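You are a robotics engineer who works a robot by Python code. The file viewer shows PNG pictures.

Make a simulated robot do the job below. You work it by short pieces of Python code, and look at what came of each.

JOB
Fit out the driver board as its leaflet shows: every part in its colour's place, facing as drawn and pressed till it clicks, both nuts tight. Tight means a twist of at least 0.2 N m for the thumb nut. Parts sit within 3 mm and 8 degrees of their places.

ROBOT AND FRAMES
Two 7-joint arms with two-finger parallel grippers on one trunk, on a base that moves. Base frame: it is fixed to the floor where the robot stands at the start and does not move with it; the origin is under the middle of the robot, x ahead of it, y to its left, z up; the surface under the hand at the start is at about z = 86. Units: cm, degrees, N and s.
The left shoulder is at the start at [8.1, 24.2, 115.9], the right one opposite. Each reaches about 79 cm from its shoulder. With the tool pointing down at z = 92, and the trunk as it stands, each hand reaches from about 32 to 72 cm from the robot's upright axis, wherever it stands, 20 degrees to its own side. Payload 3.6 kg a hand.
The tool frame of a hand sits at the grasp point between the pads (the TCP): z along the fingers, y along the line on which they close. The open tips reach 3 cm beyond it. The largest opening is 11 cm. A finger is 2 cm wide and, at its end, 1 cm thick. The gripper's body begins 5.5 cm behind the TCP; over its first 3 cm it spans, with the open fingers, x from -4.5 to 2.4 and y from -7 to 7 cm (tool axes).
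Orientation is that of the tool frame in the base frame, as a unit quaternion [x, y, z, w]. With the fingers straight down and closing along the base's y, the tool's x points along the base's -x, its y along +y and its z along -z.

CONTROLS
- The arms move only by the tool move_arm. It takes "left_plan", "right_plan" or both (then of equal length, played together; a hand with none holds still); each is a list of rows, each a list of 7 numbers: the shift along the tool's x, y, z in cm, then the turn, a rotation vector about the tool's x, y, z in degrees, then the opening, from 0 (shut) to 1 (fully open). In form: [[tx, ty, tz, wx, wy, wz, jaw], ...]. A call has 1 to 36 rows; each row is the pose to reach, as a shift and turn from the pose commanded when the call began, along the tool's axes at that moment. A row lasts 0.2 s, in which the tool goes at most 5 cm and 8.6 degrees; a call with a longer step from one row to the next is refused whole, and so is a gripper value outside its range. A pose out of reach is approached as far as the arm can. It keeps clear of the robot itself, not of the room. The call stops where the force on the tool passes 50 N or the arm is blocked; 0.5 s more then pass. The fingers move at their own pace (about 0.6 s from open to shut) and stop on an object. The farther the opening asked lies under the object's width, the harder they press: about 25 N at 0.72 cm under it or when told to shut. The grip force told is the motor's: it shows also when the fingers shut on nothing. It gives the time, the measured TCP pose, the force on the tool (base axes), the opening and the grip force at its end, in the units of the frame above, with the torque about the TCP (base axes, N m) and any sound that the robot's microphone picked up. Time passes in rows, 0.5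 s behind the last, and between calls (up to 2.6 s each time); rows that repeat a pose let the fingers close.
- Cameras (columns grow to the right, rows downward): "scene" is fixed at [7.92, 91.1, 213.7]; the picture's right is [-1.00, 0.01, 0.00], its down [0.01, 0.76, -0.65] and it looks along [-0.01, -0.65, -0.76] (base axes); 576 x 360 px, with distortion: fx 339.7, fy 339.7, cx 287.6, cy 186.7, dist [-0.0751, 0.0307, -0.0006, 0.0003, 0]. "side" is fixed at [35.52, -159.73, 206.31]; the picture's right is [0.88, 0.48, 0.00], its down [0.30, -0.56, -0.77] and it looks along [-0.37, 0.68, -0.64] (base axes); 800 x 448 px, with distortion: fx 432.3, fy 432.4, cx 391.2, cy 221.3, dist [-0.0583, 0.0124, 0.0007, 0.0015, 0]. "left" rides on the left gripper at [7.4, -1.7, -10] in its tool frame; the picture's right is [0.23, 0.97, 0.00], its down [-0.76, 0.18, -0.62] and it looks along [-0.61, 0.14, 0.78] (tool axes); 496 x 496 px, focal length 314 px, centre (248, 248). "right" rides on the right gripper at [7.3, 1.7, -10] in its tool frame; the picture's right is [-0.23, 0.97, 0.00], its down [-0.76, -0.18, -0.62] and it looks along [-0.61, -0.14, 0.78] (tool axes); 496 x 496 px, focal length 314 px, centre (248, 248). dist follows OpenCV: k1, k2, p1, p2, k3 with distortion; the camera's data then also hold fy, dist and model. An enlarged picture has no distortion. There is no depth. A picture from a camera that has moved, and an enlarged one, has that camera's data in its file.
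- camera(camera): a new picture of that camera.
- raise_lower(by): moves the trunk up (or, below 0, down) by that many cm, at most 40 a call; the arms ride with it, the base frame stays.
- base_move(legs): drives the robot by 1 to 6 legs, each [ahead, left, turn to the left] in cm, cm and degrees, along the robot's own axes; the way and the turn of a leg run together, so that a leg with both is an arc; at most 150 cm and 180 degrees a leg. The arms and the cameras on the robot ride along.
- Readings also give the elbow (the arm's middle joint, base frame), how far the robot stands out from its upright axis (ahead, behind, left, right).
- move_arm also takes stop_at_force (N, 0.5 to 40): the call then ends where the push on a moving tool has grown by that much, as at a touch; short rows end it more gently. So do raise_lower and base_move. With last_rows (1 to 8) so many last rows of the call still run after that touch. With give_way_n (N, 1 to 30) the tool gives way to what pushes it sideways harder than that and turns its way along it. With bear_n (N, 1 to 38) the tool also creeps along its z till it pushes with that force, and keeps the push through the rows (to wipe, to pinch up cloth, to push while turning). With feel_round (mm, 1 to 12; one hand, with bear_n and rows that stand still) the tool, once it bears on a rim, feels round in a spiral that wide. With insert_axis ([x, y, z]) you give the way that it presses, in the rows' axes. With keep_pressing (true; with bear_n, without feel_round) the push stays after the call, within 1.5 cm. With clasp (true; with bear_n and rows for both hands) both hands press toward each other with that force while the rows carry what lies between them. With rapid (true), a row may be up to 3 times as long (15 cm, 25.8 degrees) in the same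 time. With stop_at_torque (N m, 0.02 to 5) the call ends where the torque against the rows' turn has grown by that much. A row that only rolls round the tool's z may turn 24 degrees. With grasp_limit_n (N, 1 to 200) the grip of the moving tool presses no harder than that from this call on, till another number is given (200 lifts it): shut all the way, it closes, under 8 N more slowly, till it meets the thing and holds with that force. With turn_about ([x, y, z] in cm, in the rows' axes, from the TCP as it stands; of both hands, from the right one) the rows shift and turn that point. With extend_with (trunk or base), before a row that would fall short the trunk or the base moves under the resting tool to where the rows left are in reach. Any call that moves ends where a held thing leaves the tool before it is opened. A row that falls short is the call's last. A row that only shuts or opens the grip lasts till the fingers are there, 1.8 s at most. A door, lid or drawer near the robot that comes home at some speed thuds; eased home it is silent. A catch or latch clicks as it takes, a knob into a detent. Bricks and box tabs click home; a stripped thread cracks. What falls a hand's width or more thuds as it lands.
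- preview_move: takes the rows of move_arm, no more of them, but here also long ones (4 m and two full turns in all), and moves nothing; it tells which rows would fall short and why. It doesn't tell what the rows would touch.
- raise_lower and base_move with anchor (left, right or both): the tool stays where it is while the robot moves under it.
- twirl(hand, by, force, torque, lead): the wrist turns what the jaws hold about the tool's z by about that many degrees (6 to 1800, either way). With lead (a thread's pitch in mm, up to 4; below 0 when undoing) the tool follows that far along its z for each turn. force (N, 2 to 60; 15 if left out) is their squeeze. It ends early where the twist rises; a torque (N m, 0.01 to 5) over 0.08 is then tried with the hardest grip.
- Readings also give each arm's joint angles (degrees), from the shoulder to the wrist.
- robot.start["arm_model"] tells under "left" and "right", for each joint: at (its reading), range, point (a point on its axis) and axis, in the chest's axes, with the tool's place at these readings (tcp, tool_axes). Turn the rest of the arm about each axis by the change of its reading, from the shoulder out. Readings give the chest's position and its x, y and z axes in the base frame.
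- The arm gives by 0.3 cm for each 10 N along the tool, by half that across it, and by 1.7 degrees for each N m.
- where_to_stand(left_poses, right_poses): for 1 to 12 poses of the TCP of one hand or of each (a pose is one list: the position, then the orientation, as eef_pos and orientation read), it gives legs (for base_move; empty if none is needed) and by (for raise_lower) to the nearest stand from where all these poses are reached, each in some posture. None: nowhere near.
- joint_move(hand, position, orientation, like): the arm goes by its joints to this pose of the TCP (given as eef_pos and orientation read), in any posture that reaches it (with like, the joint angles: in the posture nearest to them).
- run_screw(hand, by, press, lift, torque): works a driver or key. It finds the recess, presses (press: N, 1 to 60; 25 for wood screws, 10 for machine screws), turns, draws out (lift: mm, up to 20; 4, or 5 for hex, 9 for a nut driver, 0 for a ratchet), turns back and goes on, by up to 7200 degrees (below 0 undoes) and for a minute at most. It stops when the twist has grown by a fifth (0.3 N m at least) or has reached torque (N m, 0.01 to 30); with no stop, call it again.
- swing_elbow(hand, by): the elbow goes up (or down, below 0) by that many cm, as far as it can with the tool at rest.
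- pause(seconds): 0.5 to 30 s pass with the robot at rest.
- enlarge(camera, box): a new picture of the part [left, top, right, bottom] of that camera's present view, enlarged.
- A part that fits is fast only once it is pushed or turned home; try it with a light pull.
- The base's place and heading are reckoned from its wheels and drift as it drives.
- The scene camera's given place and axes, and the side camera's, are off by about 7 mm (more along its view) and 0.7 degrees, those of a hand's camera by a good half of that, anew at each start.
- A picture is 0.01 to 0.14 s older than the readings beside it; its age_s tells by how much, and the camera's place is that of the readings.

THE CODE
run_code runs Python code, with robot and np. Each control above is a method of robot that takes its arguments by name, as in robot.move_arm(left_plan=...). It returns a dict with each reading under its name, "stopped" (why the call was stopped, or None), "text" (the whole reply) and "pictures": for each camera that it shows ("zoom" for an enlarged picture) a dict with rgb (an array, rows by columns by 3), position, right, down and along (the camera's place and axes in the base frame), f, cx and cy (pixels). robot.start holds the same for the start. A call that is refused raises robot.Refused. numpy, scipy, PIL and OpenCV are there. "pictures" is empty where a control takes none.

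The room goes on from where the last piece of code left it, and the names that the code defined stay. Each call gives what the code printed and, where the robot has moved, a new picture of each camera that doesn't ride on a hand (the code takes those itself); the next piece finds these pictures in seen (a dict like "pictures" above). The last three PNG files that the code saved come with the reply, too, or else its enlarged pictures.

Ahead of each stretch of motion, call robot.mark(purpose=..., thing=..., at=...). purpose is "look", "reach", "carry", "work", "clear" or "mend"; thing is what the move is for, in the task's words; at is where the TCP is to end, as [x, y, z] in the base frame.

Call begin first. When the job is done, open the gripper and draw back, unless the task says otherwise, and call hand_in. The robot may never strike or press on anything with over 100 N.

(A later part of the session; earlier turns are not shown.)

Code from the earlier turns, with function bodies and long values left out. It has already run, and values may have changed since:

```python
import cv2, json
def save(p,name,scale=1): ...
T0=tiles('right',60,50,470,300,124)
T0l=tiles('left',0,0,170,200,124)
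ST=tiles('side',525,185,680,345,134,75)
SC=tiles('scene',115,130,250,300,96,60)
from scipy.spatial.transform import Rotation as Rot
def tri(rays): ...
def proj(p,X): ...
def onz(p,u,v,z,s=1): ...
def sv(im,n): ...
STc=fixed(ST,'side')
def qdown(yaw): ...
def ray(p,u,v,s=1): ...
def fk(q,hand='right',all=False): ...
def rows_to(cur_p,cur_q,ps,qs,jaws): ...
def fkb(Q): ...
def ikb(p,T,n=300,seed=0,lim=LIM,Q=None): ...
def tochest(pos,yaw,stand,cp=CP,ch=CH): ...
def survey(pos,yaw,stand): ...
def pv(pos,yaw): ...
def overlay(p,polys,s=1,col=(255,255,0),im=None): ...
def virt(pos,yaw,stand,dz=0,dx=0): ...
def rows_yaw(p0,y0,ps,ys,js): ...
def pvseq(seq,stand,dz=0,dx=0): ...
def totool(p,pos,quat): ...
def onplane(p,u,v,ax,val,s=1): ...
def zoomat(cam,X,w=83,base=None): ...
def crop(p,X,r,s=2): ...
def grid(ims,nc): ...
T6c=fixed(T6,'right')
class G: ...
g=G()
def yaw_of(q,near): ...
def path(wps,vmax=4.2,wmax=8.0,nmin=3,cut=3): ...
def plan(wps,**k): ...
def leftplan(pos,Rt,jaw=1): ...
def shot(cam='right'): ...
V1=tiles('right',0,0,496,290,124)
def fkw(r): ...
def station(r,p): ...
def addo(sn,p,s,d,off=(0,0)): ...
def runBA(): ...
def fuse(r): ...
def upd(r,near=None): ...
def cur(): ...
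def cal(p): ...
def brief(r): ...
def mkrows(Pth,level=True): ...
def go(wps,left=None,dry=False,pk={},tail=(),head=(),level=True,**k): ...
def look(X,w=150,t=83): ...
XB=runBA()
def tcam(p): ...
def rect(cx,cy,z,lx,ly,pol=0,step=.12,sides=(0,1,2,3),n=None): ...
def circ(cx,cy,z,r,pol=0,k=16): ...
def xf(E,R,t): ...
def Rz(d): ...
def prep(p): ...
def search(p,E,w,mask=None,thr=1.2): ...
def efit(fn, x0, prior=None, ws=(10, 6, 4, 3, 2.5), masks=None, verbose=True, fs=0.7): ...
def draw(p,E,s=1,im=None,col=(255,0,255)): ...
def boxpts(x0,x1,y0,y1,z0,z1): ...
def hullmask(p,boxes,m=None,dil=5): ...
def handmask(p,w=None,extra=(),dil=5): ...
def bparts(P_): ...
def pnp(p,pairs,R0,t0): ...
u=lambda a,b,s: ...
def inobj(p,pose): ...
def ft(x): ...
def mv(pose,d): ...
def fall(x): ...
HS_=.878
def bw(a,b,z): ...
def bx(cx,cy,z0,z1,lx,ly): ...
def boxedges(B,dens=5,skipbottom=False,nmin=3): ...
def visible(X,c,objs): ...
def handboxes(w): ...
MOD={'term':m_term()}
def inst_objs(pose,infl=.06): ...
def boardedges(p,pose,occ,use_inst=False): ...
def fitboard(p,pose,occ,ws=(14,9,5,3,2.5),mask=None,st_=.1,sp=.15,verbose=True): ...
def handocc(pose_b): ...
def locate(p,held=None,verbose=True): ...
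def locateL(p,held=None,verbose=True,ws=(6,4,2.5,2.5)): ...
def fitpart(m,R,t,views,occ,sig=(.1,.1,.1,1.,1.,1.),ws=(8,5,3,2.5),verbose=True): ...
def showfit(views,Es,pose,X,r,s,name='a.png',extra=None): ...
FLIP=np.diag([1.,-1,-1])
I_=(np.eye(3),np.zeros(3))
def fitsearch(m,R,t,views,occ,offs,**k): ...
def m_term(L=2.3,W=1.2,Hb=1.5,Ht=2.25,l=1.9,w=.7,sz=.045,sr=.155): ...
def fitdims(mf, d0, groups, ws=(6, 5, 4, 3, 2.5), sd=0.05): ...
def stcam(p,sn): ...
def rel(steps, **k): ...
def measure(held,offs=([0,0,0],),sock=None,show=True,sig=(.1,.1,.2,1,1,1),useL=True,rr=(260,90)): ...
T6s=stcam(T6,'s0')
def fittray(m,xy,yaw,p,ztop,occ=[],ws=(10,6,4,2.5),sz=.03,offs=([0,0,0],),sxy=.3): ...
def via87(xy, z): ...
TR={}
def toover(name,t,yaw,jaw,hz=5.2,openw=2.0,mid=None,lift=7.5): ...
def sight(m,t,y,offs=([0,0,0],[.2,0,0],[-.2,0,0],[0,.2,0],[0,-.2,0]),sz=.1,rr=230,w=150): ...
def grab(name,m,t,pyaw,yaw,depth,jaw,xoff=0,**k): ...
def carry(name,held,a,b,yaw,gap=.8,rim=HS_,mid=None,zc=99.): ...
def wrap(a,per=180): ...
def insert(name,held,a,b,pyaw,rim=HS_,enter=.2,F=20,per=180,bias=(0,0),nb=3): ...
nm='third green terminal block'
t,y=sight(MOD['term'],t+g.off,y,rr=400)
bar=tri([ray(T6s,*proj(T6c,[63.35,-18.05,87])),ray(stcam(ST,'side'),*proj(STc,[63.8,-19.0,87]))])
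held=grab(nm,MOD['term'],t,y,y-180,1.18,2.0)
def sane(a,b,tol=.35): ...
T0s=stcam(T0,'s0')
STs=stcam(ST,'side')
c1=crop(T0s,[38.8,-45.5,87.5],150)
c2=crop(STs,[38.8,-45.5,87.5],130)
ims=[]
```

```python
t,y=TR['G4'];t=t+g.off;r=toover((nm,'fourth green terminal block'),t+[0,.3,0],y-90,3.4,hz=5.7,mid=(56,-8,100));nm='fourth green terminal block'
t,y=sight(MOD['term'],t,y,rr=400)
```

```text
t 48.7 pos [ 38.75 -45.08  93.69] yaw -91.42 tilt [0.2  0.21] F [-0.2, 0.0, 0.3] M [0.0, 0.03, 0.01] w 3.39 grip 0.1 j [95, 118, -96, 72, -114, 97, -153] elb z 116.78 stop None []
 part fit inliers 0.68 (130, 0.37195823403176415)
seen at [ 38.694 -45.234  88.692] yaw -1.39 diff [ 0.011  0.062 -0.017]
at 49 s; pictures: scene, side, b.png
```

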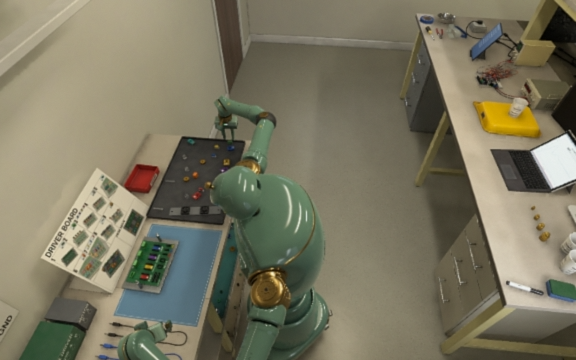

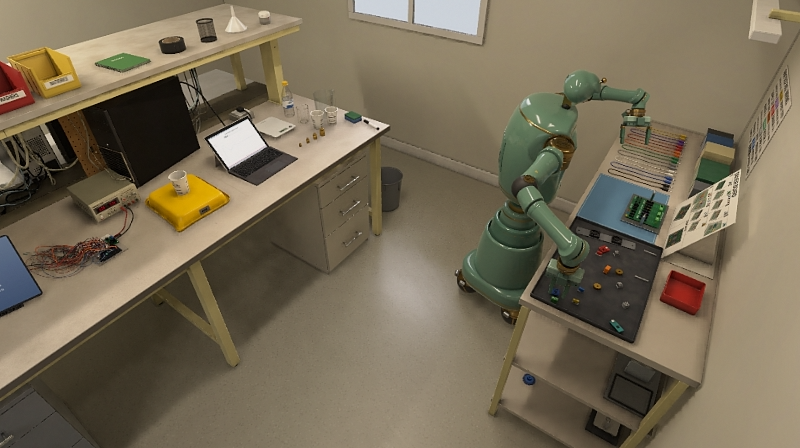

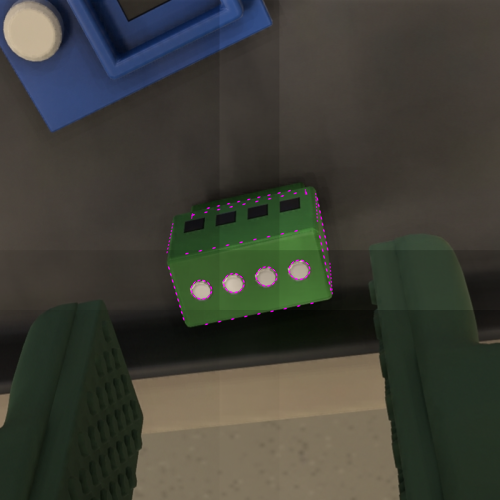

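```python
Vblue=look(np.array([37.8,-40.8,87.5]),160)
held=grab(nm,MOD['term'],t,y,y-90,1.2,3.1,xoff=-.3)
def carry(name,held,a,b,yaw,gap=.8,rim=HS_,mid=None,zc=99.,mf=.5):
    m=held[0];Rv=Rot.from_quat(qdown(yaw)).as_matrix();bot=held[2]+held[1]@np.array([0,0,-m['h']])
    tgt=bw(a,b,rim+gap)-Rv@bot;p=g.p.copy()
    robot.mark(purpose='carry',thing=name,at=list(map(float,tgt)))
    w=[((p[0],p[1],min(zc,p[2]+7)),g.yaw,0)]+[(m_,g.yaw+(yaw-g.yaw)*mf,0) for m_ in([mid] if mid is not None else [])]+[((tgt[0],tgt[1],max(zc,tgt[2]+3)),yaw,0),(tgt,yaw,0)]
    return go(w)
r=carry(nm,held,5.1,6.6,g.byaw,zc=100,gap=.7,mid=(55,-12,100),mf=.3)
if r: measure(held,[[0,0,z] for z in(0,-.2,-.4,.2)],'T0')
save(Vblue,'b.png',.8)
```

```text
t 50.5 pos [ 38.74 -44.99  90.43] yaw -91.25 tilt [0.09 0.11] F [-0.3, 0.2, 0.5] M [-0.02, -0.01, -0.01] w 2.17 grip 25.1 j [99, 117, -103, 71, -113, 93, -151] elb z 115.83 stop None []
t 55.9 pos [69.55 32.22 93.66] yaw -8.05 tilt [-0.09  0.2 ] F [0.1, 0.4, -0.5] M [-0.02, 0.04, -0.02] w 2.17 grip 25.0 j [94, 11, -87, 62, -130, 109, -144] elb z 113.5 stop None []
 board fit (274, 0.3229559773502326) shift [-0.005 -0.    -0.032] rot [ 0.239  0.009 -0.159]
 board fit (909, 0.357136758003273) shift [-0.1    0.009  0.057] rot [ 0.025 -0.063  0.013]
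 part fit inliers 0.75 (126, 0.37809340871791697)
top [4.91  6.77  4.214] bottom [4.898 6.771 1.884] rot [ 0.3   -0.033 90.094] in hand [-0.328 -0.001  1.743] TCP [4.584 6.772 5.958]
at 56 s; pictures: scene, side, a.png, b.png
```

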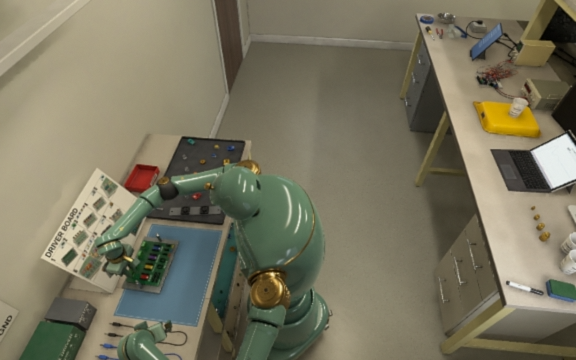

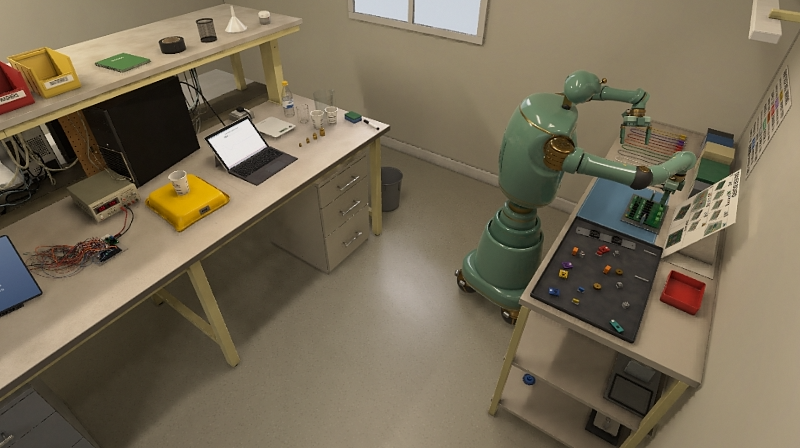

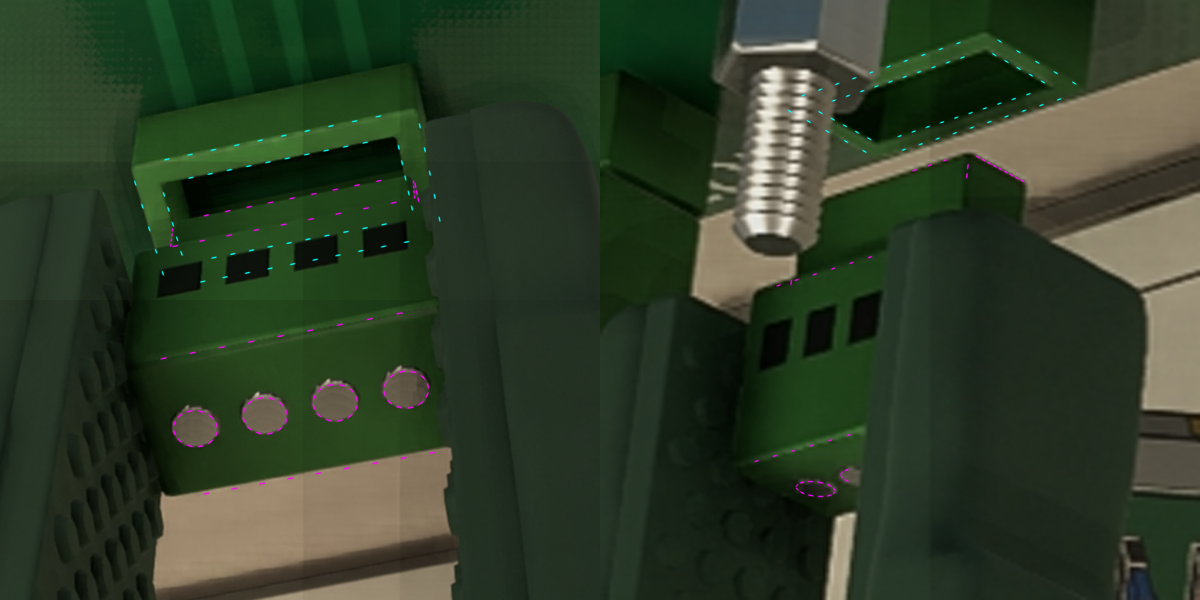

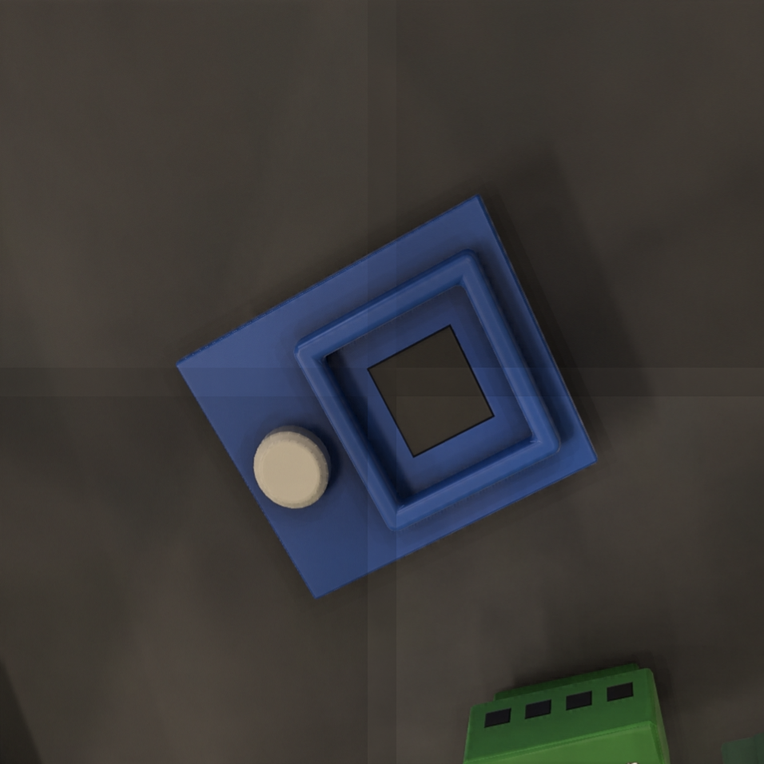

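```python
r=insert(nm,held,5.1,6.6,90);measure(held,[[0,0,z] for z in(0,.2,.4)],'T0')
zt=87.5
cs_=[onz(Vblue,*a,zt,.8) for a in ((176,365),(479,196),(597,461),(315,599))];c0=np.mean(cs_,0);ax=(cs_[1]+cs_[2]-cs_[0]-cs_[3])/2;ya=np.degrees(np.arctan2(ax[1],ax[0]));print(c0,ya)
loc=lambda uv,dz:Rz(-ya)@(onz(Vblue,*uv,zt+dz,.8)-c0)
print([ (Rz(-ya)@(c-c0)) for c in cs_],'knob',loc((290,468),.33),'chip',[loc(a,.02) for a in((368,369),(453,325),(494,416),(414,458))],'frame in',[loc(a,.3) for a in((326,359),(462,286),(531,442),(400,512))],'out',[loc(a,.3) for a in((295,347),(470,250),(561,450),(396,528))])
cs=[crop(p,X,rr) for X in ([39,-30.3,87],[39.5,-25,87],[51,-8.7,87]) for p,rr in ((STs,65),(stcam(SC,'scene'),45))]
sv(grid([cv2.resize(c['rgb'],(400,400),interpolation=cv2.INTER_CUBIC) for c in cs]+[cv2.resize(crop(stcam(V1,'s1'),[40.2,-24.2,87.2],140)['rgb'],(400,400)),cv2.resize(T0l['rgb'][110:350,0:240],(400,400))],4),'b.png')
```

```text
correction [ 0.198 -0.17 ] turn -0.09 gap 1.01
t 57.3 pos [69.75 31.95 92.4 ] yaw -7.96 tilt [-0.22  0.16] F [-1.7, 1.0, 0.9] M [0.02, 0.08, 0.02] w 2.17 grip 25.0 j [93, 11, -87, 61, -130, 107, -144] elb z 112.44 stop None []
  moved [ 0.23 -0.24 -1.26]
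t 58.1 pos [69.7  32.06 91.9 ] yaw -8.04 tilt [-0.    0.24] F [-0.6, 0.5, 19.1] M [-0.07, 0.1, -0.02] w 2.17 grip 24.8 j [93, 11, -87, 61, -130, 106, -144] elb z 112.26 stop None ['heard: snap']
  moved [-0.06  0.1  -0.5 ]
 board fit (219, 0.3385102718513374) shift [-0.026  0.016 -0.058] rot [ 0.214 -0.063 -0.095]
 board fit (877, 0.33356363820349944) shift [ 0.138 -0.011 -0.091] rot [-0.036  0.109 -0.034]
 part fit inliers 0.77 (91, 0.44010110975342726)
top [5.093 6.615 2.497] bottom [5.059 6.574 0.167] rot [ 0.82   0.994 89.355] in hand [-0.311  0.005  1.719] TCP [4.784 6.609 4.216]
[ 37.774 -41.081  87.5  ] 11.233795585954041
[array([-1.796,  1.388,  0.   ]), array([1.804, 1.391, 0.   ]), array([ 1.792, -1.391,  0.   ]), array([-1.8  , -1.388,  0.   ])] knob [-1.177  0.043  0.33 ] chip [array([0.013, 0.491, 0.02 ]), array([1.022, 0.48 , 0.02 ]), array([ 0.994, -0.493,  0.02 ]), array([ 0.008, -0.504,  0.02 ])] frame in [array([-0.268,  0.803,  0.3  ]), array([1.319, 0.8  , 0.3  ]), array([ 1.275, -0.834,  0.3  ]), array([-0.348, -0.875,  0.3  ])] out [array([-0.495,  1.037,  0.3  ]), array([1.542, 1.048, 0.3  ]), array([ 1.527, -1.044,  0.3  ]), array([-0.474, -1.007,  0.3  ])]
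at 58 s; pictures: scene, side, a.png, b.png
```

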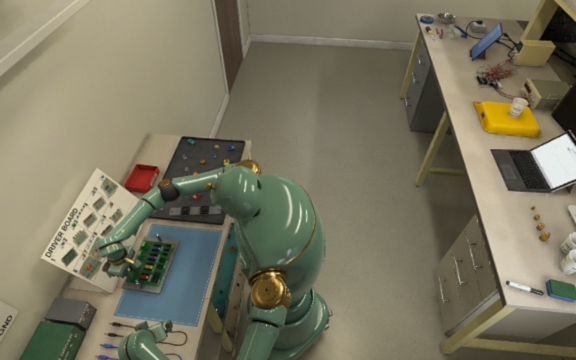

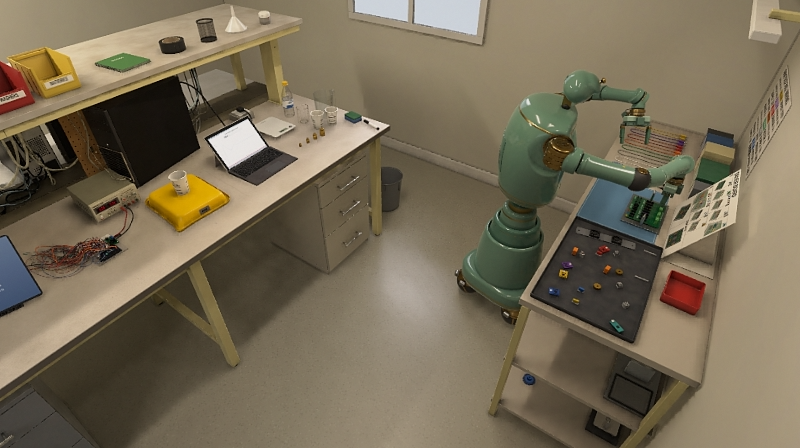

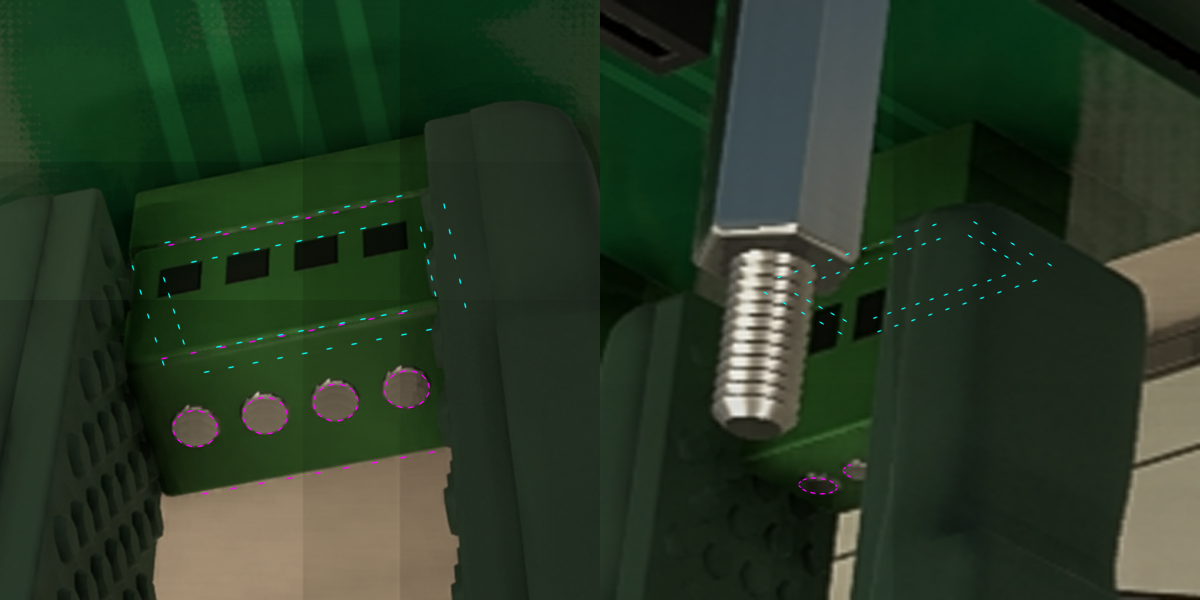

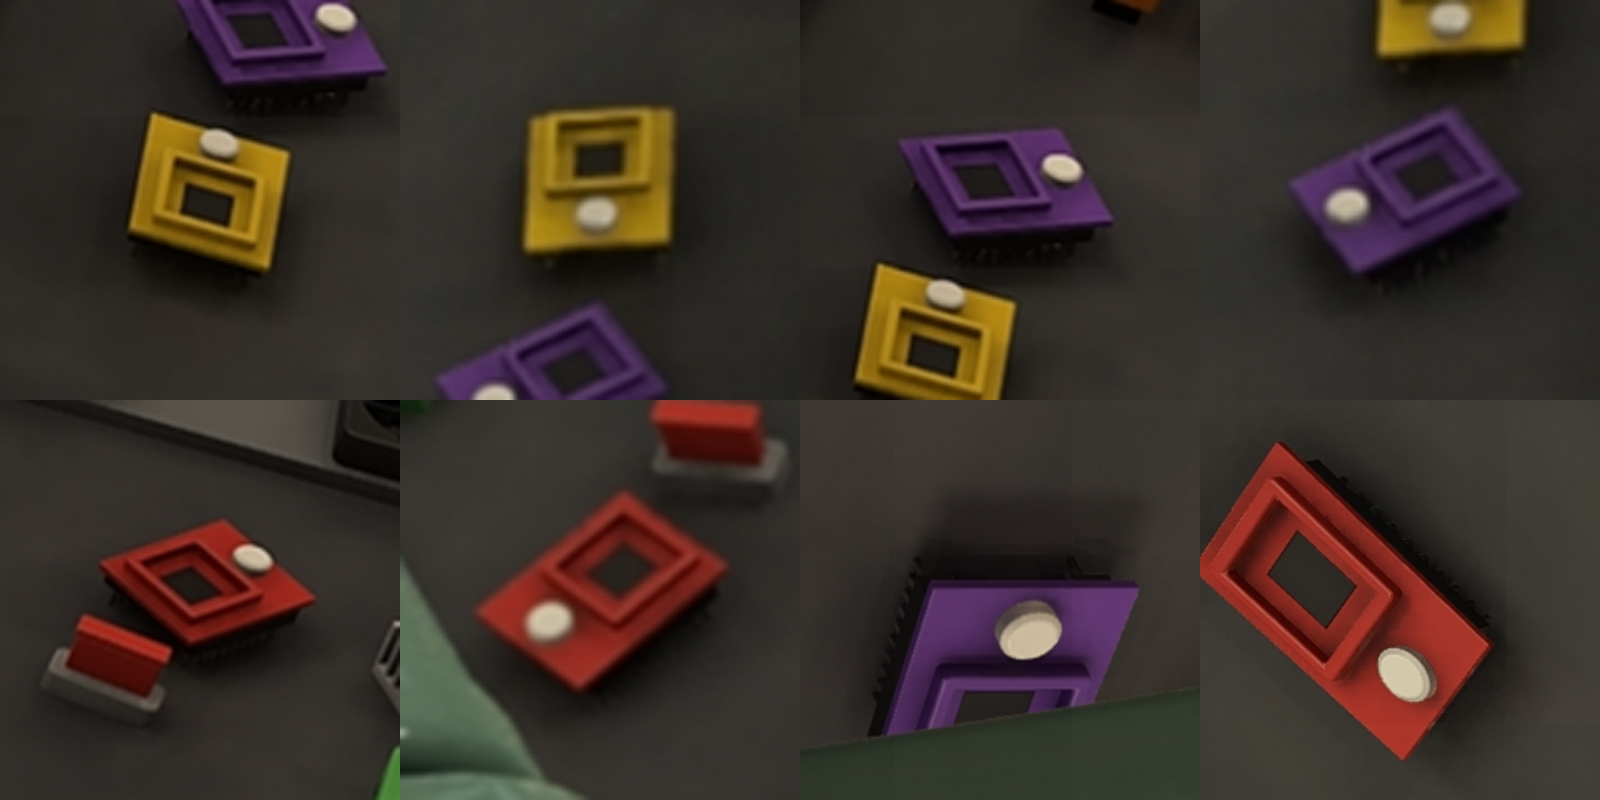

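```python
g.inst.append((MOD['term'],Rz(90),np.array([5.1,6.6,2.44])))
def m_mod(L=3.6,W=2.8,T=.16,cx=.5,cs=1.,cz=.02,kx=-1.2,kr=.38,kz=.3,fi=1.68,fo=2.04,fz=.3):
    pcb=bx(0,0,-T,0,L,W);w=(fo-fi)/2;o=(fo+fi)/4
    fr=[bx(cx+s*o,0,0,fz,w,fo) for s in(1,-1)]+[bx(cx,s*o,0,fz,fo,w) for s in(1,-1)]
    E=np.vstack([boxedges(pcb,0,nmin=14),rect(cx,0,cz+.004,cs,cs,0,n=(8,8)),circ(kx,0,kz,kr,1,14),rect(cx,0,fz+.004,fo,fo,0,n=(6,6)),rect(cx,0,fz+.004,fi,fi,0,n=(6,6))])
    return dict(boxes=[pcb]+fr+[bx(0,0,-.6,-T,3.1,2.4),bx(kx,0,0,kz-.03,.6,.6)],E=E,h=1.22)
MOD['mod']=m_mod()
for k,xy,yaw in (('blue',(38.05,-40.8),11),('purple',(39.6,-24.9),215),('yellow',(39.25,-30.4),273)):
    t,y,R=fittray(MOD['mod'],via87(xy,87.47),yaw,T6s,87.47,ws=(14,8,4,2.5),offs=([0,0,0],[.15,0,0],[-.15,0,0],[0,.15,0],[0,-.15,0]));TR[k]=(t,y);print(k,t,y)
T0ls=stcam(T0l,'left')
t,y,R=fittray(MOD['mod'],XB['kR'][:2]+1.2*np.array([np.cos(np.radians(235)),np.sin(np.radians(235))]),235,T0ls,87.47,ws=(14,8,4,2.5),offs=([0,0,0],[.15,0,0],[-.15,0,0],[0,.15,0],[0,-.15,0]));TR['red']=(t,y);print('red',t,y)
d,ps=fitdims(m_mod,np.array([3.6,2.8,.16,.5,1.,.02,-1.2,.38,.3,1.68,2.04,.3]),[(Rz(11.2),np.array([37.774,-41.081,87.5]),[Vblue],[])]+[(Rz(TR[k][1]),TR[k][0],[p],[]) for k,p in(('blue',T6s),('purple',T6s),('yellow',T6s),('red',T0ls))],sd=.03)
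print(d,[p[1] for p in ps]);MOD['mod']=m_mod(*d)
ims=[]
for (p,E),rr in zip(g.fd,(300,130,130,130,110)):
    c=crop(p,E[:,:3].mean(0),rr);c.pop('_g',None);ims.append(draw(c,E,450/(2*rr)))
sv(grid(ims,3),'a.png')
```

```text
part fit inliers 0.93 (178, 0.22878791178031532)
blue [ 37.893 -40.878  87.716] 11.241024398258576
 part fit inliers 0.89 (178, 0.3133412662603728)
purple [ 39.41  -24.944  87.494] 214.4571702342633
 part fit inliers 0.82 (178, 0.3500727649649982)
yellow [ 39.012 -30.424  87.718] 274.802877456762
 part fit inliers 0.88 (176, 0.141404176076186)
red [50.936 -8.607 87.498] 231.4054469174986
edges [178, 178, 178, 178, 176] med px 0.20
[ 3.62   2.814 -0.006  0.497  0.997  0.043 -1.203  0.399  0.266  1.689  2.061  0.33 ] [array([ 37.797, -41.052,  87.594]), array([ 37.921, -40.927,  87.599]), array([ 39.398, -24.943,  87.506]), array([ 39.003, -30.422,  87.714]), array([50.914, -8.547, 87.585])]
at 58 s; pictures: a.png
```

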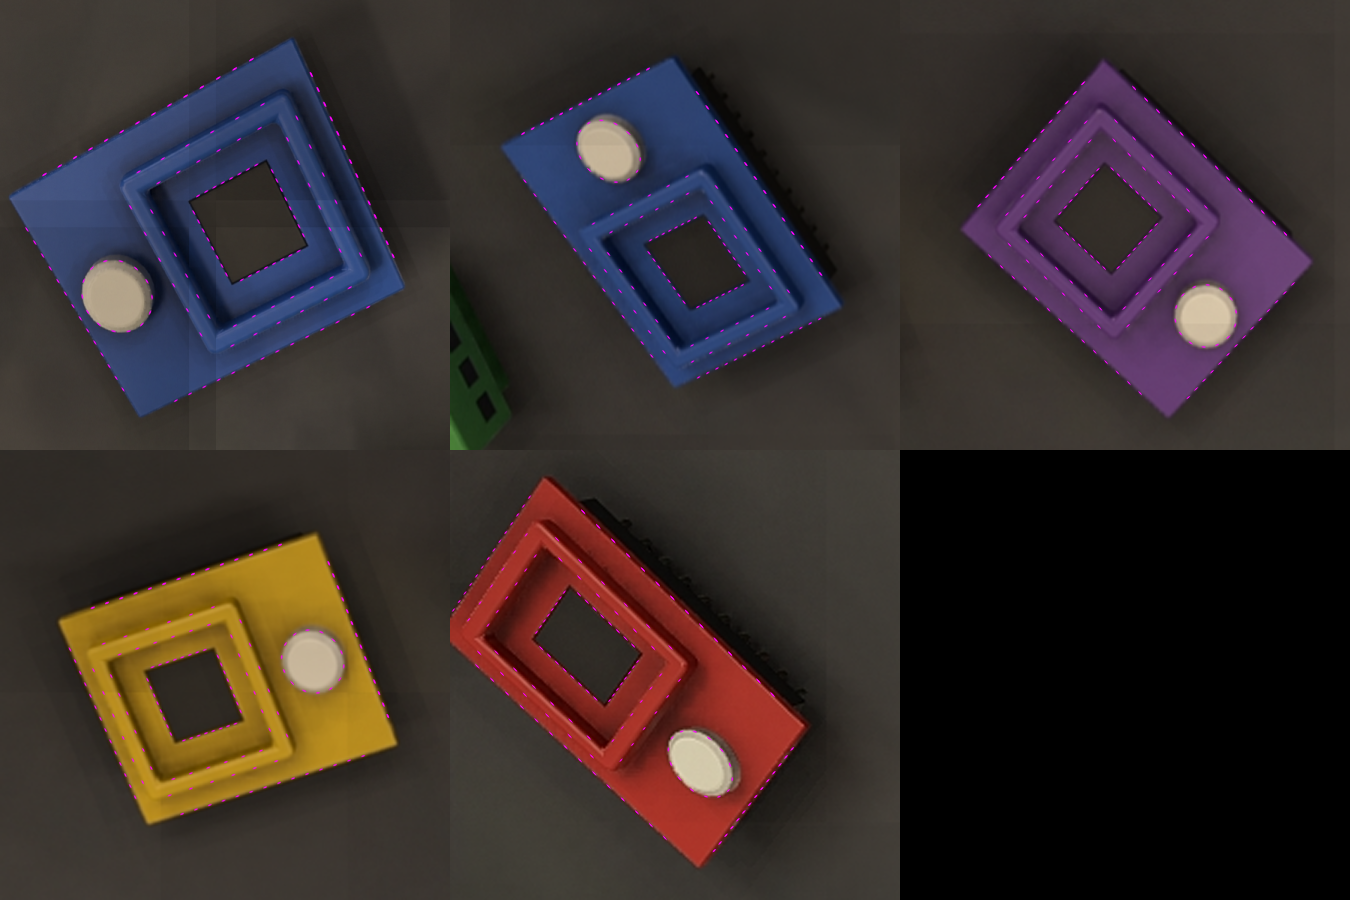

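```python
def vis(m,R,t,p,occ):
    E=xf(m['E'],R,t);ok=visible(E[:,:3],p['position'],occ+[(R,t,m['boxes'],-.012)])
    if 'sil' in m:
        c=R.T@(p['position']-t);ok&=~(m['sil']&(((c-m['E'][:,:3])[:,:2]*m['E'][:,6:8]).sum(1)<0))
    return ok
def fitpart(m,R,t,views,occ,sig=(.1,.1,.1,1.,1.,1.),ws=(8,5,3,2.5),verbose=True):
    Es=[m['E'][vis(m,R,t,p,occ)] for p in views];sig=np.array(sig,float);fr=(sig>0)*1.
    mp=lambda x:(Rot.from_rotvec(x[3:]*fr[3:]).as_matrix()@R,t+x[:3]*fr[:3])
    x=efit(lambda x:[(p,xf(E,*mp(x))) for p,E in zip(views,Es)],np.zeros(6),prior=lambda x:np.tile(.25*np.r_[x[:3],np.degrees(x[3:])]/np.where(sig>0,sig,1),4),ws=ws,verbose=verbose)
    g.Es=Es;return mp(x)
def fittray(m,xy,yaw,p,ztop,occ=[],ws=(10,6,4,2.5),sz=0,offs=([0,0,0],),sxy=.3):
    R,t=fitsearch(m,Rz(yaw),np.r_[xy,ztop],[p],occ,np.array(offs,float),sig=(sxy,sxy,sz,0,0,4),ws=ws)
    y=np.degrees(np.arctan2(R[1,0],R[0,0]));y+=360*np.round((yaw-y)/360);return t,y,R
def fitdims(mf,d0,groups,ws=(6,5,4,3,2.5),sd=.05,fix=()):
    m=mf(*d0);vs_=[[vis(m,R,t,p,occ) for p in vs] for R,t,vs,occ in groups];nd=len(d0);fr=np.ones(nd);fr[list(fix)]=0
    def poses(x): return [(Rot.from_rotvec(x[nd+6*i+3:nd+6*i+6]*[0,0,1] if len(gp[2])==1 else x[nd+6*i+3:nd+6*i+6]).as_matrix()@gp[0],gp[1]+x[nd+6*i:nd+6*i+3]) for i,gp in enumerate(groups)]
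    def fn(x):
        E=mf(*(d0+x[:nd]*fr))['E'];return [(p,xf(E[k],*ps)) for ps,gp,vv in zip(poses(x),groups,vs_) for p,k in zip(gp[2],vv)]
    x=efit(fn,np.zeros(nd+6*len(groups)),prior=lambda x:np.tile(.25*np.r_[x[:nd]/sd,x[nd:]/np.tile([.1,.1,.05,.005,.005,.02],len(groups))],4),ws=ws)
    g.fd=fn(x);return d0+x[:nd]*fr,poses(x)
def plate(L,W,T,n=14):
    top=rect(0,0,0,L,W,0,n=(n,n));bot=rect(0,0,-T,L,W,0,n=(n,n));return np.vstack([top,bot]),np.r_[np.ones(len(top),bool),np.zeros(len(bot),bool)]
def m_mod(L=3.6,W=2.8,T=.16,cx=.5,cs=1.,cz=.02,kx=-1.2,kr=.38,kz=.3,fi=1.68,fo=2.04,fz=.3):
    pcb=bx(0,0,-T,0,L,W);w=(fo-fi)/2;o=(fo+fi)/4
    fr=[bx(cx+s*o,0,0,fz,w,fo) for s in(1,-1)]+[bx(cx,s*o,0,fz,fo,w) for s in(1,-1)]
    Ep,sl=plate(L,W,T)
    E=np.vstack([Ep,rect(cx,0,cz+.004,cs,cs,0,n=(9,9)),circ(kx,0,kz,kr,1,14),rect(cx,0,fz+.004,fo,fo,0,n=(4,4)),rect(cx,0,fz+.004,fi,fi,0,n=(4,4))])
    return dict(boxes=[pcb]+fr+[bx(0,0,-.6,-T,3.1,2.4),bx(kx,0,0,kz-.03,.6,.6)],E=E,h=1.2,sil=np.r_[sl,np.zeros(len(E)-len(sl),bool)])
dm=np.array([3.6,2.8,.16,.5,1.,.02,-1.2,.4,.24,1.68,2.05,.3]);MOD['mod']=m_mod(*dm)
for k in ('blue','purple','yellow','red'):
    t,y,R=fittray(MOD['mod'],TR[k][0][:2],TR[k][1],T0ls if k=='red' else T6s,87.48,ws=(8,5,3,2.5));TR[k]=(t,y);print(k,t,y)
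dm,ps=fitdims(m_mod,dm,[(Rz(11.2),np.array([37.774,-41.081,87.5]),[Vblue],[])]+[(Rz(TR[k][1]),TR[k][0],[p],[]) for k,p in(('blue',T6s),('purple',T6s),('yellow',T6s),('red',T0ls))],sd=.03,fix=(0,1,2),ws=(4,3,2.5))
print(dm,[p[1] for p in ps]);MOD['mod']=m_mod(*dm)
t,y=TR['blue'];t=t+g.off
r=toover((nm,'blue driver module'),t,y-90,4.6,hz=5.9,openw=2.9,mid=(55,-10,100));nm='blue driver module'
if r: t,y=sight(MOD['mod'],t,y,rr=330,sz=.05)
```

```text
part fit inliers 0.96 (138, 0.13732767187911518)
blue [ 37.959 -40.992  87.48 ] 11.278929957123612
 part fit inliers 0.96 (138, 0.1412765403192854)
purple [ 39.42  -24.948  87.48 ] 214.2862410867054
 part fit inliers 1.00 (138, 0.18295918058562924)
yellow [ 39.085 -30.488  87.48 ] 274.6807178672065
 part fit inliers 0.94 (136, 0.07859333532867953)
red [50.943 -8.619 87.48 ] 231.20530170099644
edges [137, 138, 138, 138, 136] med px 0.11
[ 3.6    2.8    0.16   0.498  0.999  0.011 -1.208  0.4    0.238  1.7    2.065  0.298] [array([ 37.784, -41.07 ,  87.547]), array([ 37.939, -40.952,  87.565]), array([ 39.428, -24.953,  87.449]), array([ 39.095, -30.498,  87.449]), array([50.942, -8.623, 87.48 ])]
t 65.3 pos [ 38.03 -41.3   92.38] yaw -78.39 tilt [0.17 0.03] F [-0.6, 0.5, -0.5] M [-0.01, 0.01, 0.01] w 4.6 grip 0.1 j [99, 124, -98, 85, -118, 98, -159] elb z 115.37 stop None []
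 part fit inliers 0.89 (137, 0.2215168793420904)
seen at [ 37.761 -41.125  87.613] yaw 11.18 diff [-0.048  0.017  0.093]
at 65 s; pictures: scene, side, b.png
```

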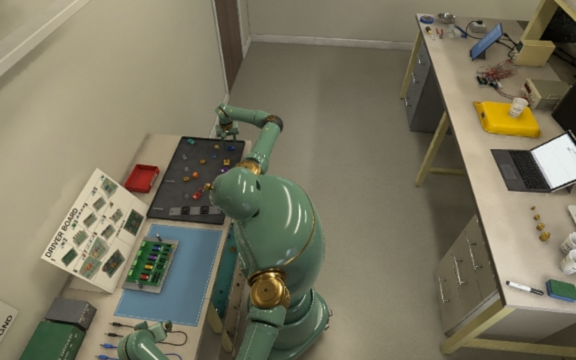

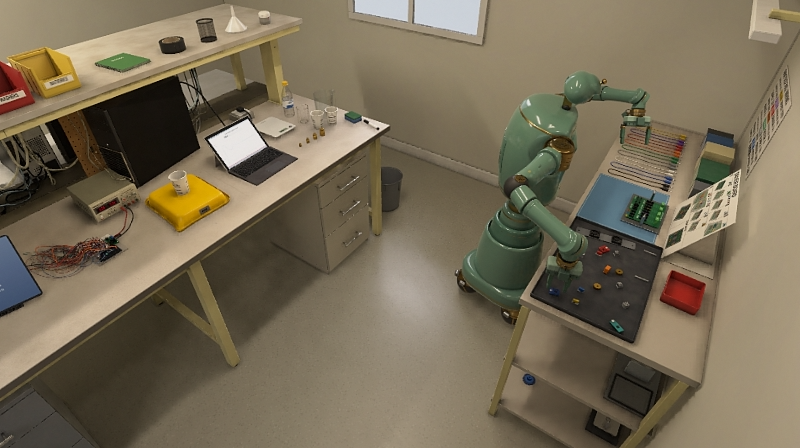

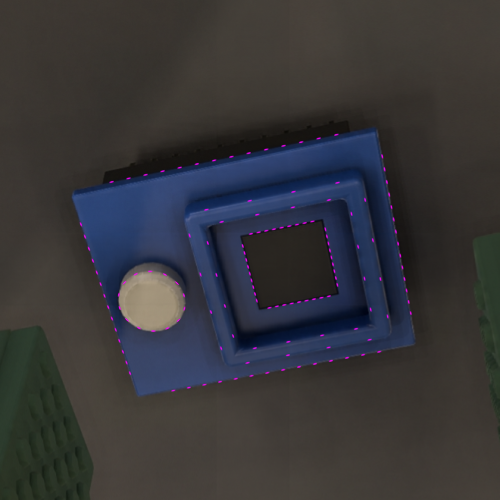

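```python
held=grab(nm,MOD['mod'],t,y,y-90,.85,4.3)
def inhand(held,offs=([0,0,0.],[0,0,.15],[0,0,-.15])):
    Vg=look(g.p-[0,0,2],170);tc=tcam(Vg);pp=fitsearch(held[0],held[1],held[2],[tc],[(np.eye(3),np.zeros(3),handboxes(g.r['right_width']),.02)],np.array(offs),sig=(.1,.1,.1,2,2,2))
    print('in hand',pp[1],Rot.from_matrix(FLIP@pp[0]).as_euler('xyz',degrees=True));showfit([tc],g.Es,pp,pp[1]+[0,0,held[0]['h']/2],(330,),500,'b.png');held[1],held[2]=pp
inhand(held)
```

```text
t 67.1 pos [ 37.88 -41.1   89.75] yaw -78.87 tilt [0.19 0.04] F [0.4, -0.3, 0.4] M [-0.02, -0.02, 0.0] w 3.47 grip 24.6 j [101, 124, -103, 85, -117, 93, -156] elb z 114.5 stop None []
 part fit inliers 0.94 (112, 0.10726671573348419)
in hand [-0.029 -0.001  2.075] [ -0.018  -0.223 -89.828]
at 67 s; pictures: scene, side, b.png
```

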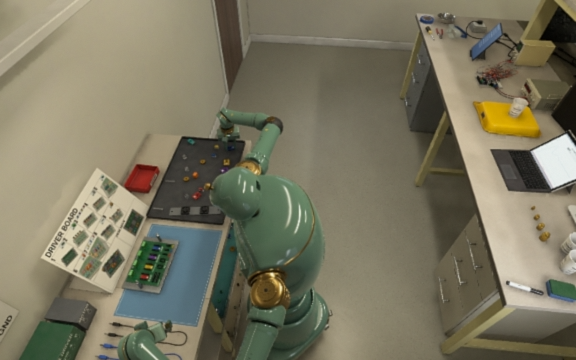

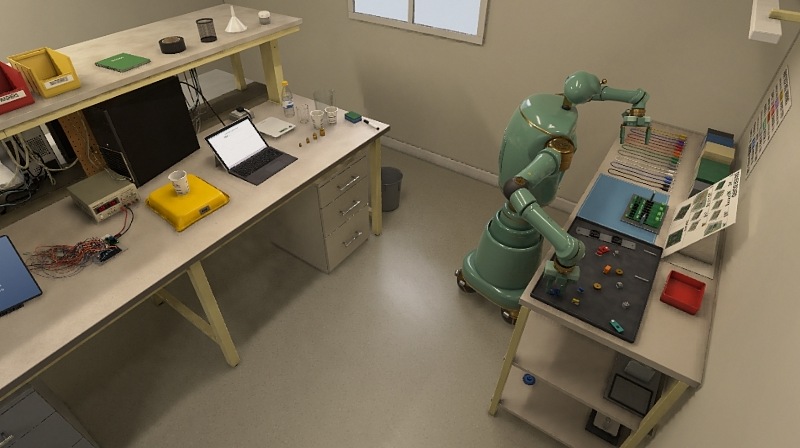

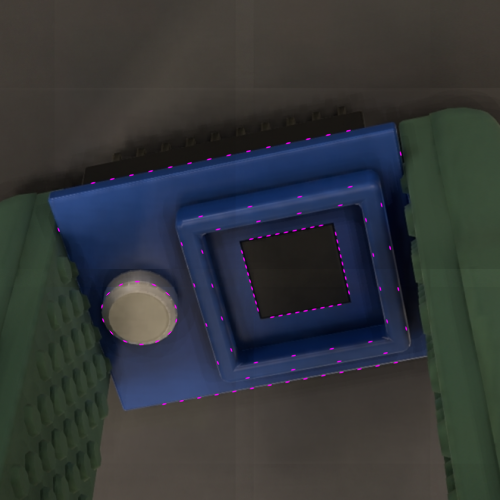

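```python
r=carry(nm,held,0,-6.6,g.byaw-90,zc=100,gap=.7,mid=(54,-12,100),mf=.7)
if r: measure(held,[[0,0,z] for z in(0,-.2,-.4,.2)],'M3',rr=(360,130))
```

```text
t 71.7 pos [63.43 19.74 92.71] yaw -97.97 tilt [0.03 0.12] F [0.2, -0.5, -1.0] M [0.01, 0.01, 0.04] w 3.47 grip 24.9 j [92, 38, -87, 99, -131, 108, -44] elb z 112.75 stop None []
 board fit (366, 0.5910382392696789) shift [ 0.089 -0.033 -0.026] rot [ 0.092  0.007 -0.128]
 board fit (876, 0.3539441490951705) shift [-0.137  0.021  0.094] rot [ 0.027 -0.11   0.026]
 part fit inliers 0.74 (177, 0.4202143598022857)
top [ 0.163 -6.455  2.816] bottom [ 0.161 -6.448  1.616] rot [0.363 0.101 0.019] in hand [-0.016  0.001  2.196] TCP [ 0.161 -6.44   5.012]
at 72 s; pictures: scene, side, a.png
```

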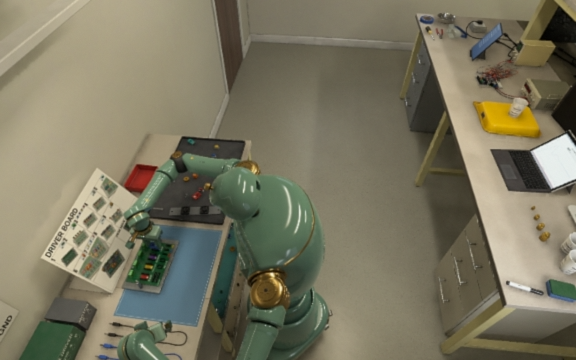

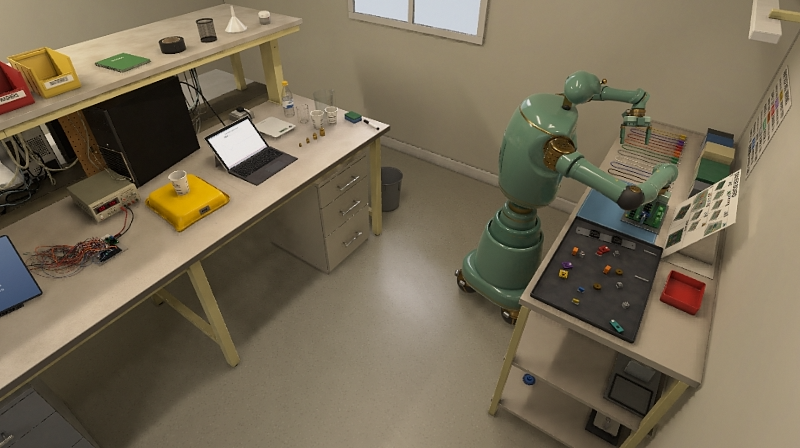

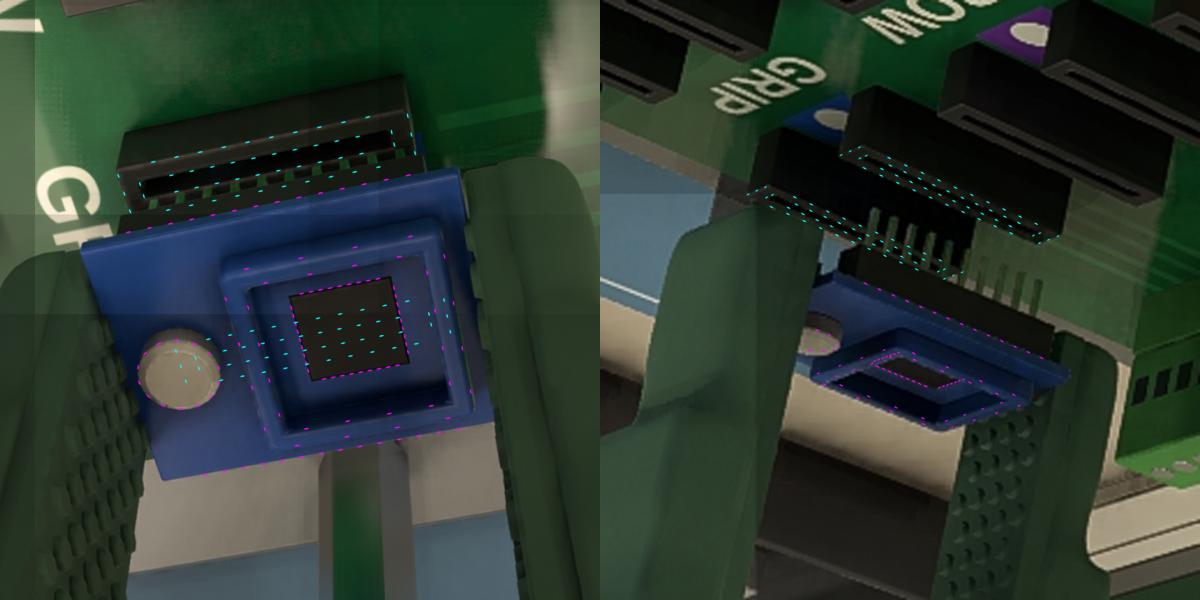

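```python
v,l=g.views;occ=[handocc(I_)]
for views,name in (([v],'right'),([l],'left'),([v,l],'both')):
    pp=fitsearch(held[0],*g.pp,views,occ,np.array([[0,0,0],[0,0,.1],[0,0,-.1],[0,.06,0],[0,-.06,0]]),sig=(.1,.1,.1,1,1,1),ws=(5,3,2.5))
    print(name,pp[1],Rot.from_matrix(pp[0]).as_euler('xyz',degrees=True),g.Tb[0].T@(pp[1]-g.Tb[1]))
Eb=boardedges(v,I_,[handocc(I_),(pp[0],pp[1],held[0]['boxes'],.1)])
im=draw(v,Eb,.8,col=(0,255,255));im=draw(v,xf(g.Es[0],*pp),.8,im);sv(im,'a.png')
```

```text
part fit inliers 0.84 (103, 0.2432742741088629)
right [ 0.161 -6.463  2.8  ] [ 0.465  0.136 -0.01 ] [-0.025 -0.001  2.212]
 part fit inliers 0.73 (78, 0.3156461568317295)
left [ 0.145 -6.38   2.85 ] [-0.2    0.583 -0.252] [ 0.059 -0.017  2.162]
 part fit inliers 0.75 (179, 0.4133675008516216)
both [ 0.163 -6.455  2.816] [0.383 0.072 0.031] [-0.016  0.001  2.196]
at 72 s; pictures: a.png
```

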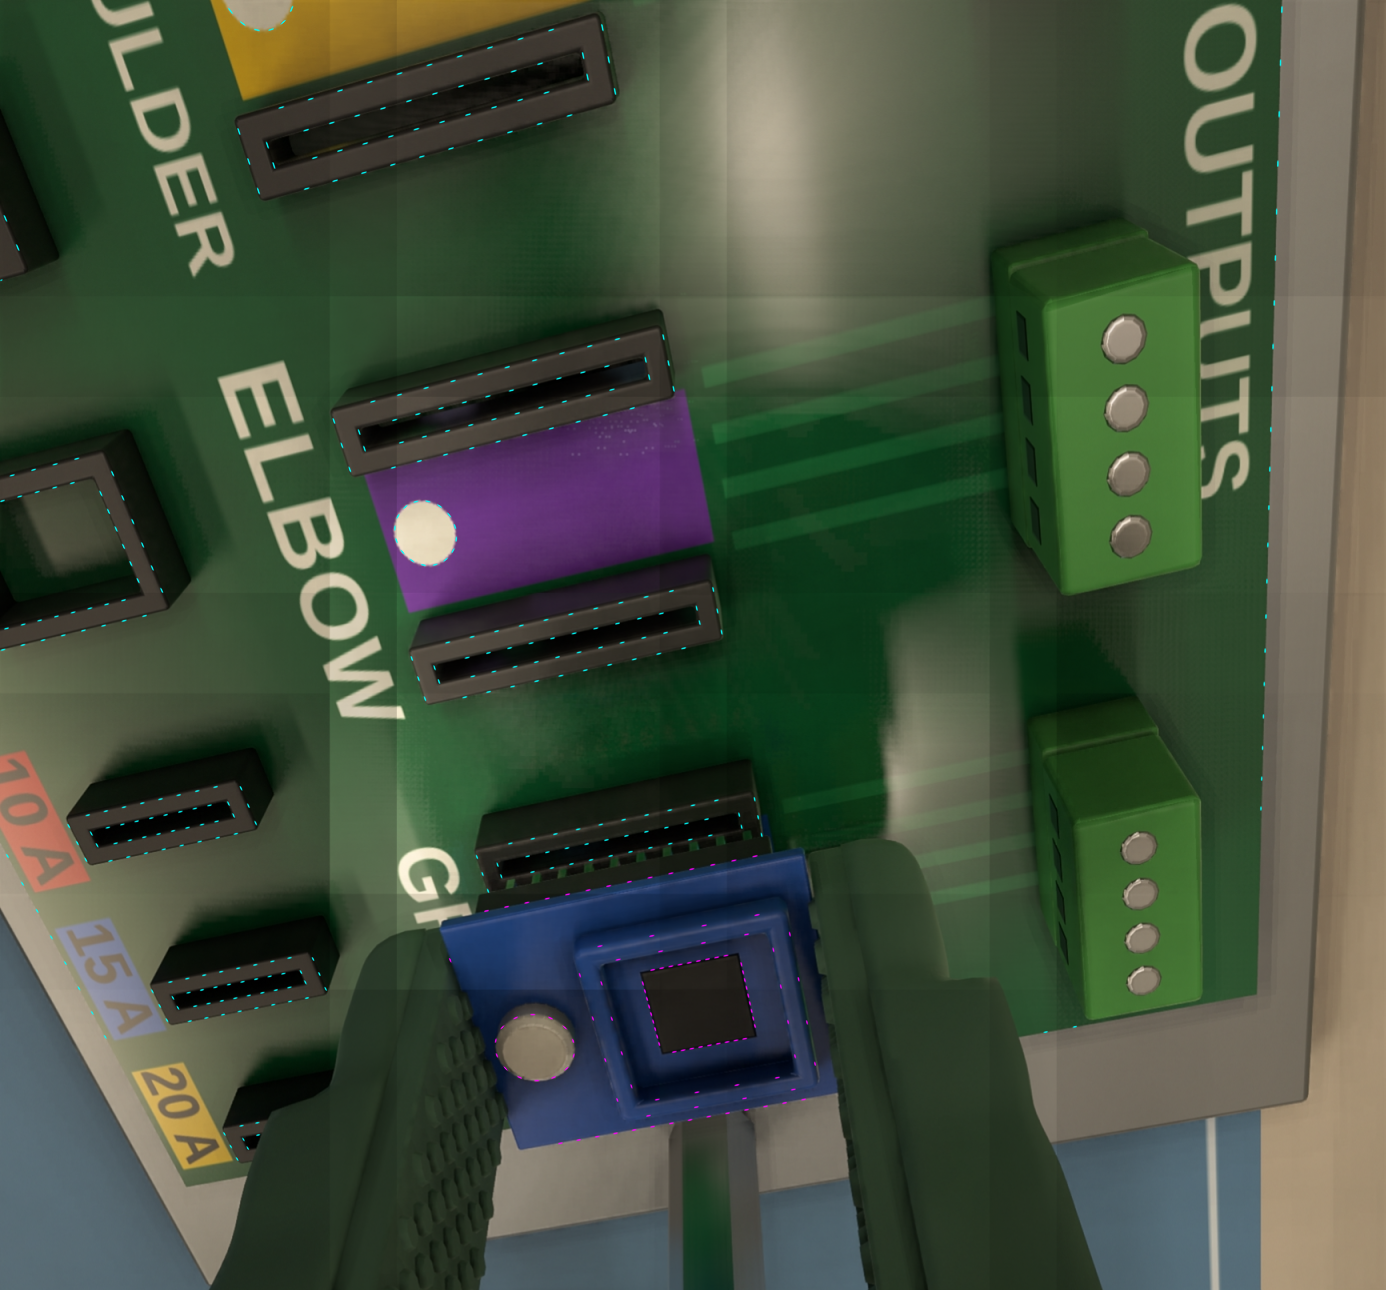

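```python
r=insert(nm,held,0,-6.6,0,per=360,enter=.15);measure(held,[[0,0,z] for z in(0,.2,.4)],'M3',rr=(360,130))
```

```text
correction [-0.162 -0.15 ] turn -0.02 gap 0.74
t 73.5 pos [63.22 19.6  92.02] yaw -97.86 tilt [0.06 0.44] F [-0.6, 3.6, 0.7] M [0.09, 0.02, -0.01] w 3.47 grip 24.9 j [92, 39, -87, 100, -131, 107, -44] elb z 112.02 stop stopped in row 5 (right hand): the force on the tool changed by as much as was asked; the commanded pose now lies on the row's line, as far along as the tool got ["stopped in row 5 (right hand): the force on the tool changed by as much as was asked; the commanded pose now lies on the row's line, as far along as the tool got"]
  moved [-0.19 -0.16 -0.69]
 board fit (337, 0.5751001777585666) shift [ 0.067 -0.043  0.01 ] rot [ 0.021  0.105 -0.089]
 board fit (816, 0.3741334368284641) shift [ 0.028 -0.023  0.009] rot [ 0.048 -0.007  0.025]
 part fit inliers 0.75 (185, 0.4181052546669935)
top [-0.014 -6.601  2.096] bottom [-0.015 -6.607  0.896] rot [-0.292  0.034  0.144] in hand [-0.02   0.002  2.188] TCP [-0.02  -6.597  4.284]
NOT ENTERED
 board fit (337, 0.5686565872498099) shift [ 0.067 -0.043  0.01 ] rot [ 0.022  0.104 -0.088]
 board fit (815, 0.3717226883219442) shift [-0. -0. -0.] rot [ 0.001  0.001 -0.   ]
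 part fit inliers 0.70 (183, 0.37852092320458763)
top [-0.014 -6.602  2.097] bottom [-0.015 -6.607  0.897] rot [-0.252  0.056  0.095] in hand [-0.021  0.002  2.187] TCP [-0.02  -6.597  4.284]
at 73 s; pictures: scene, side, a.png
```

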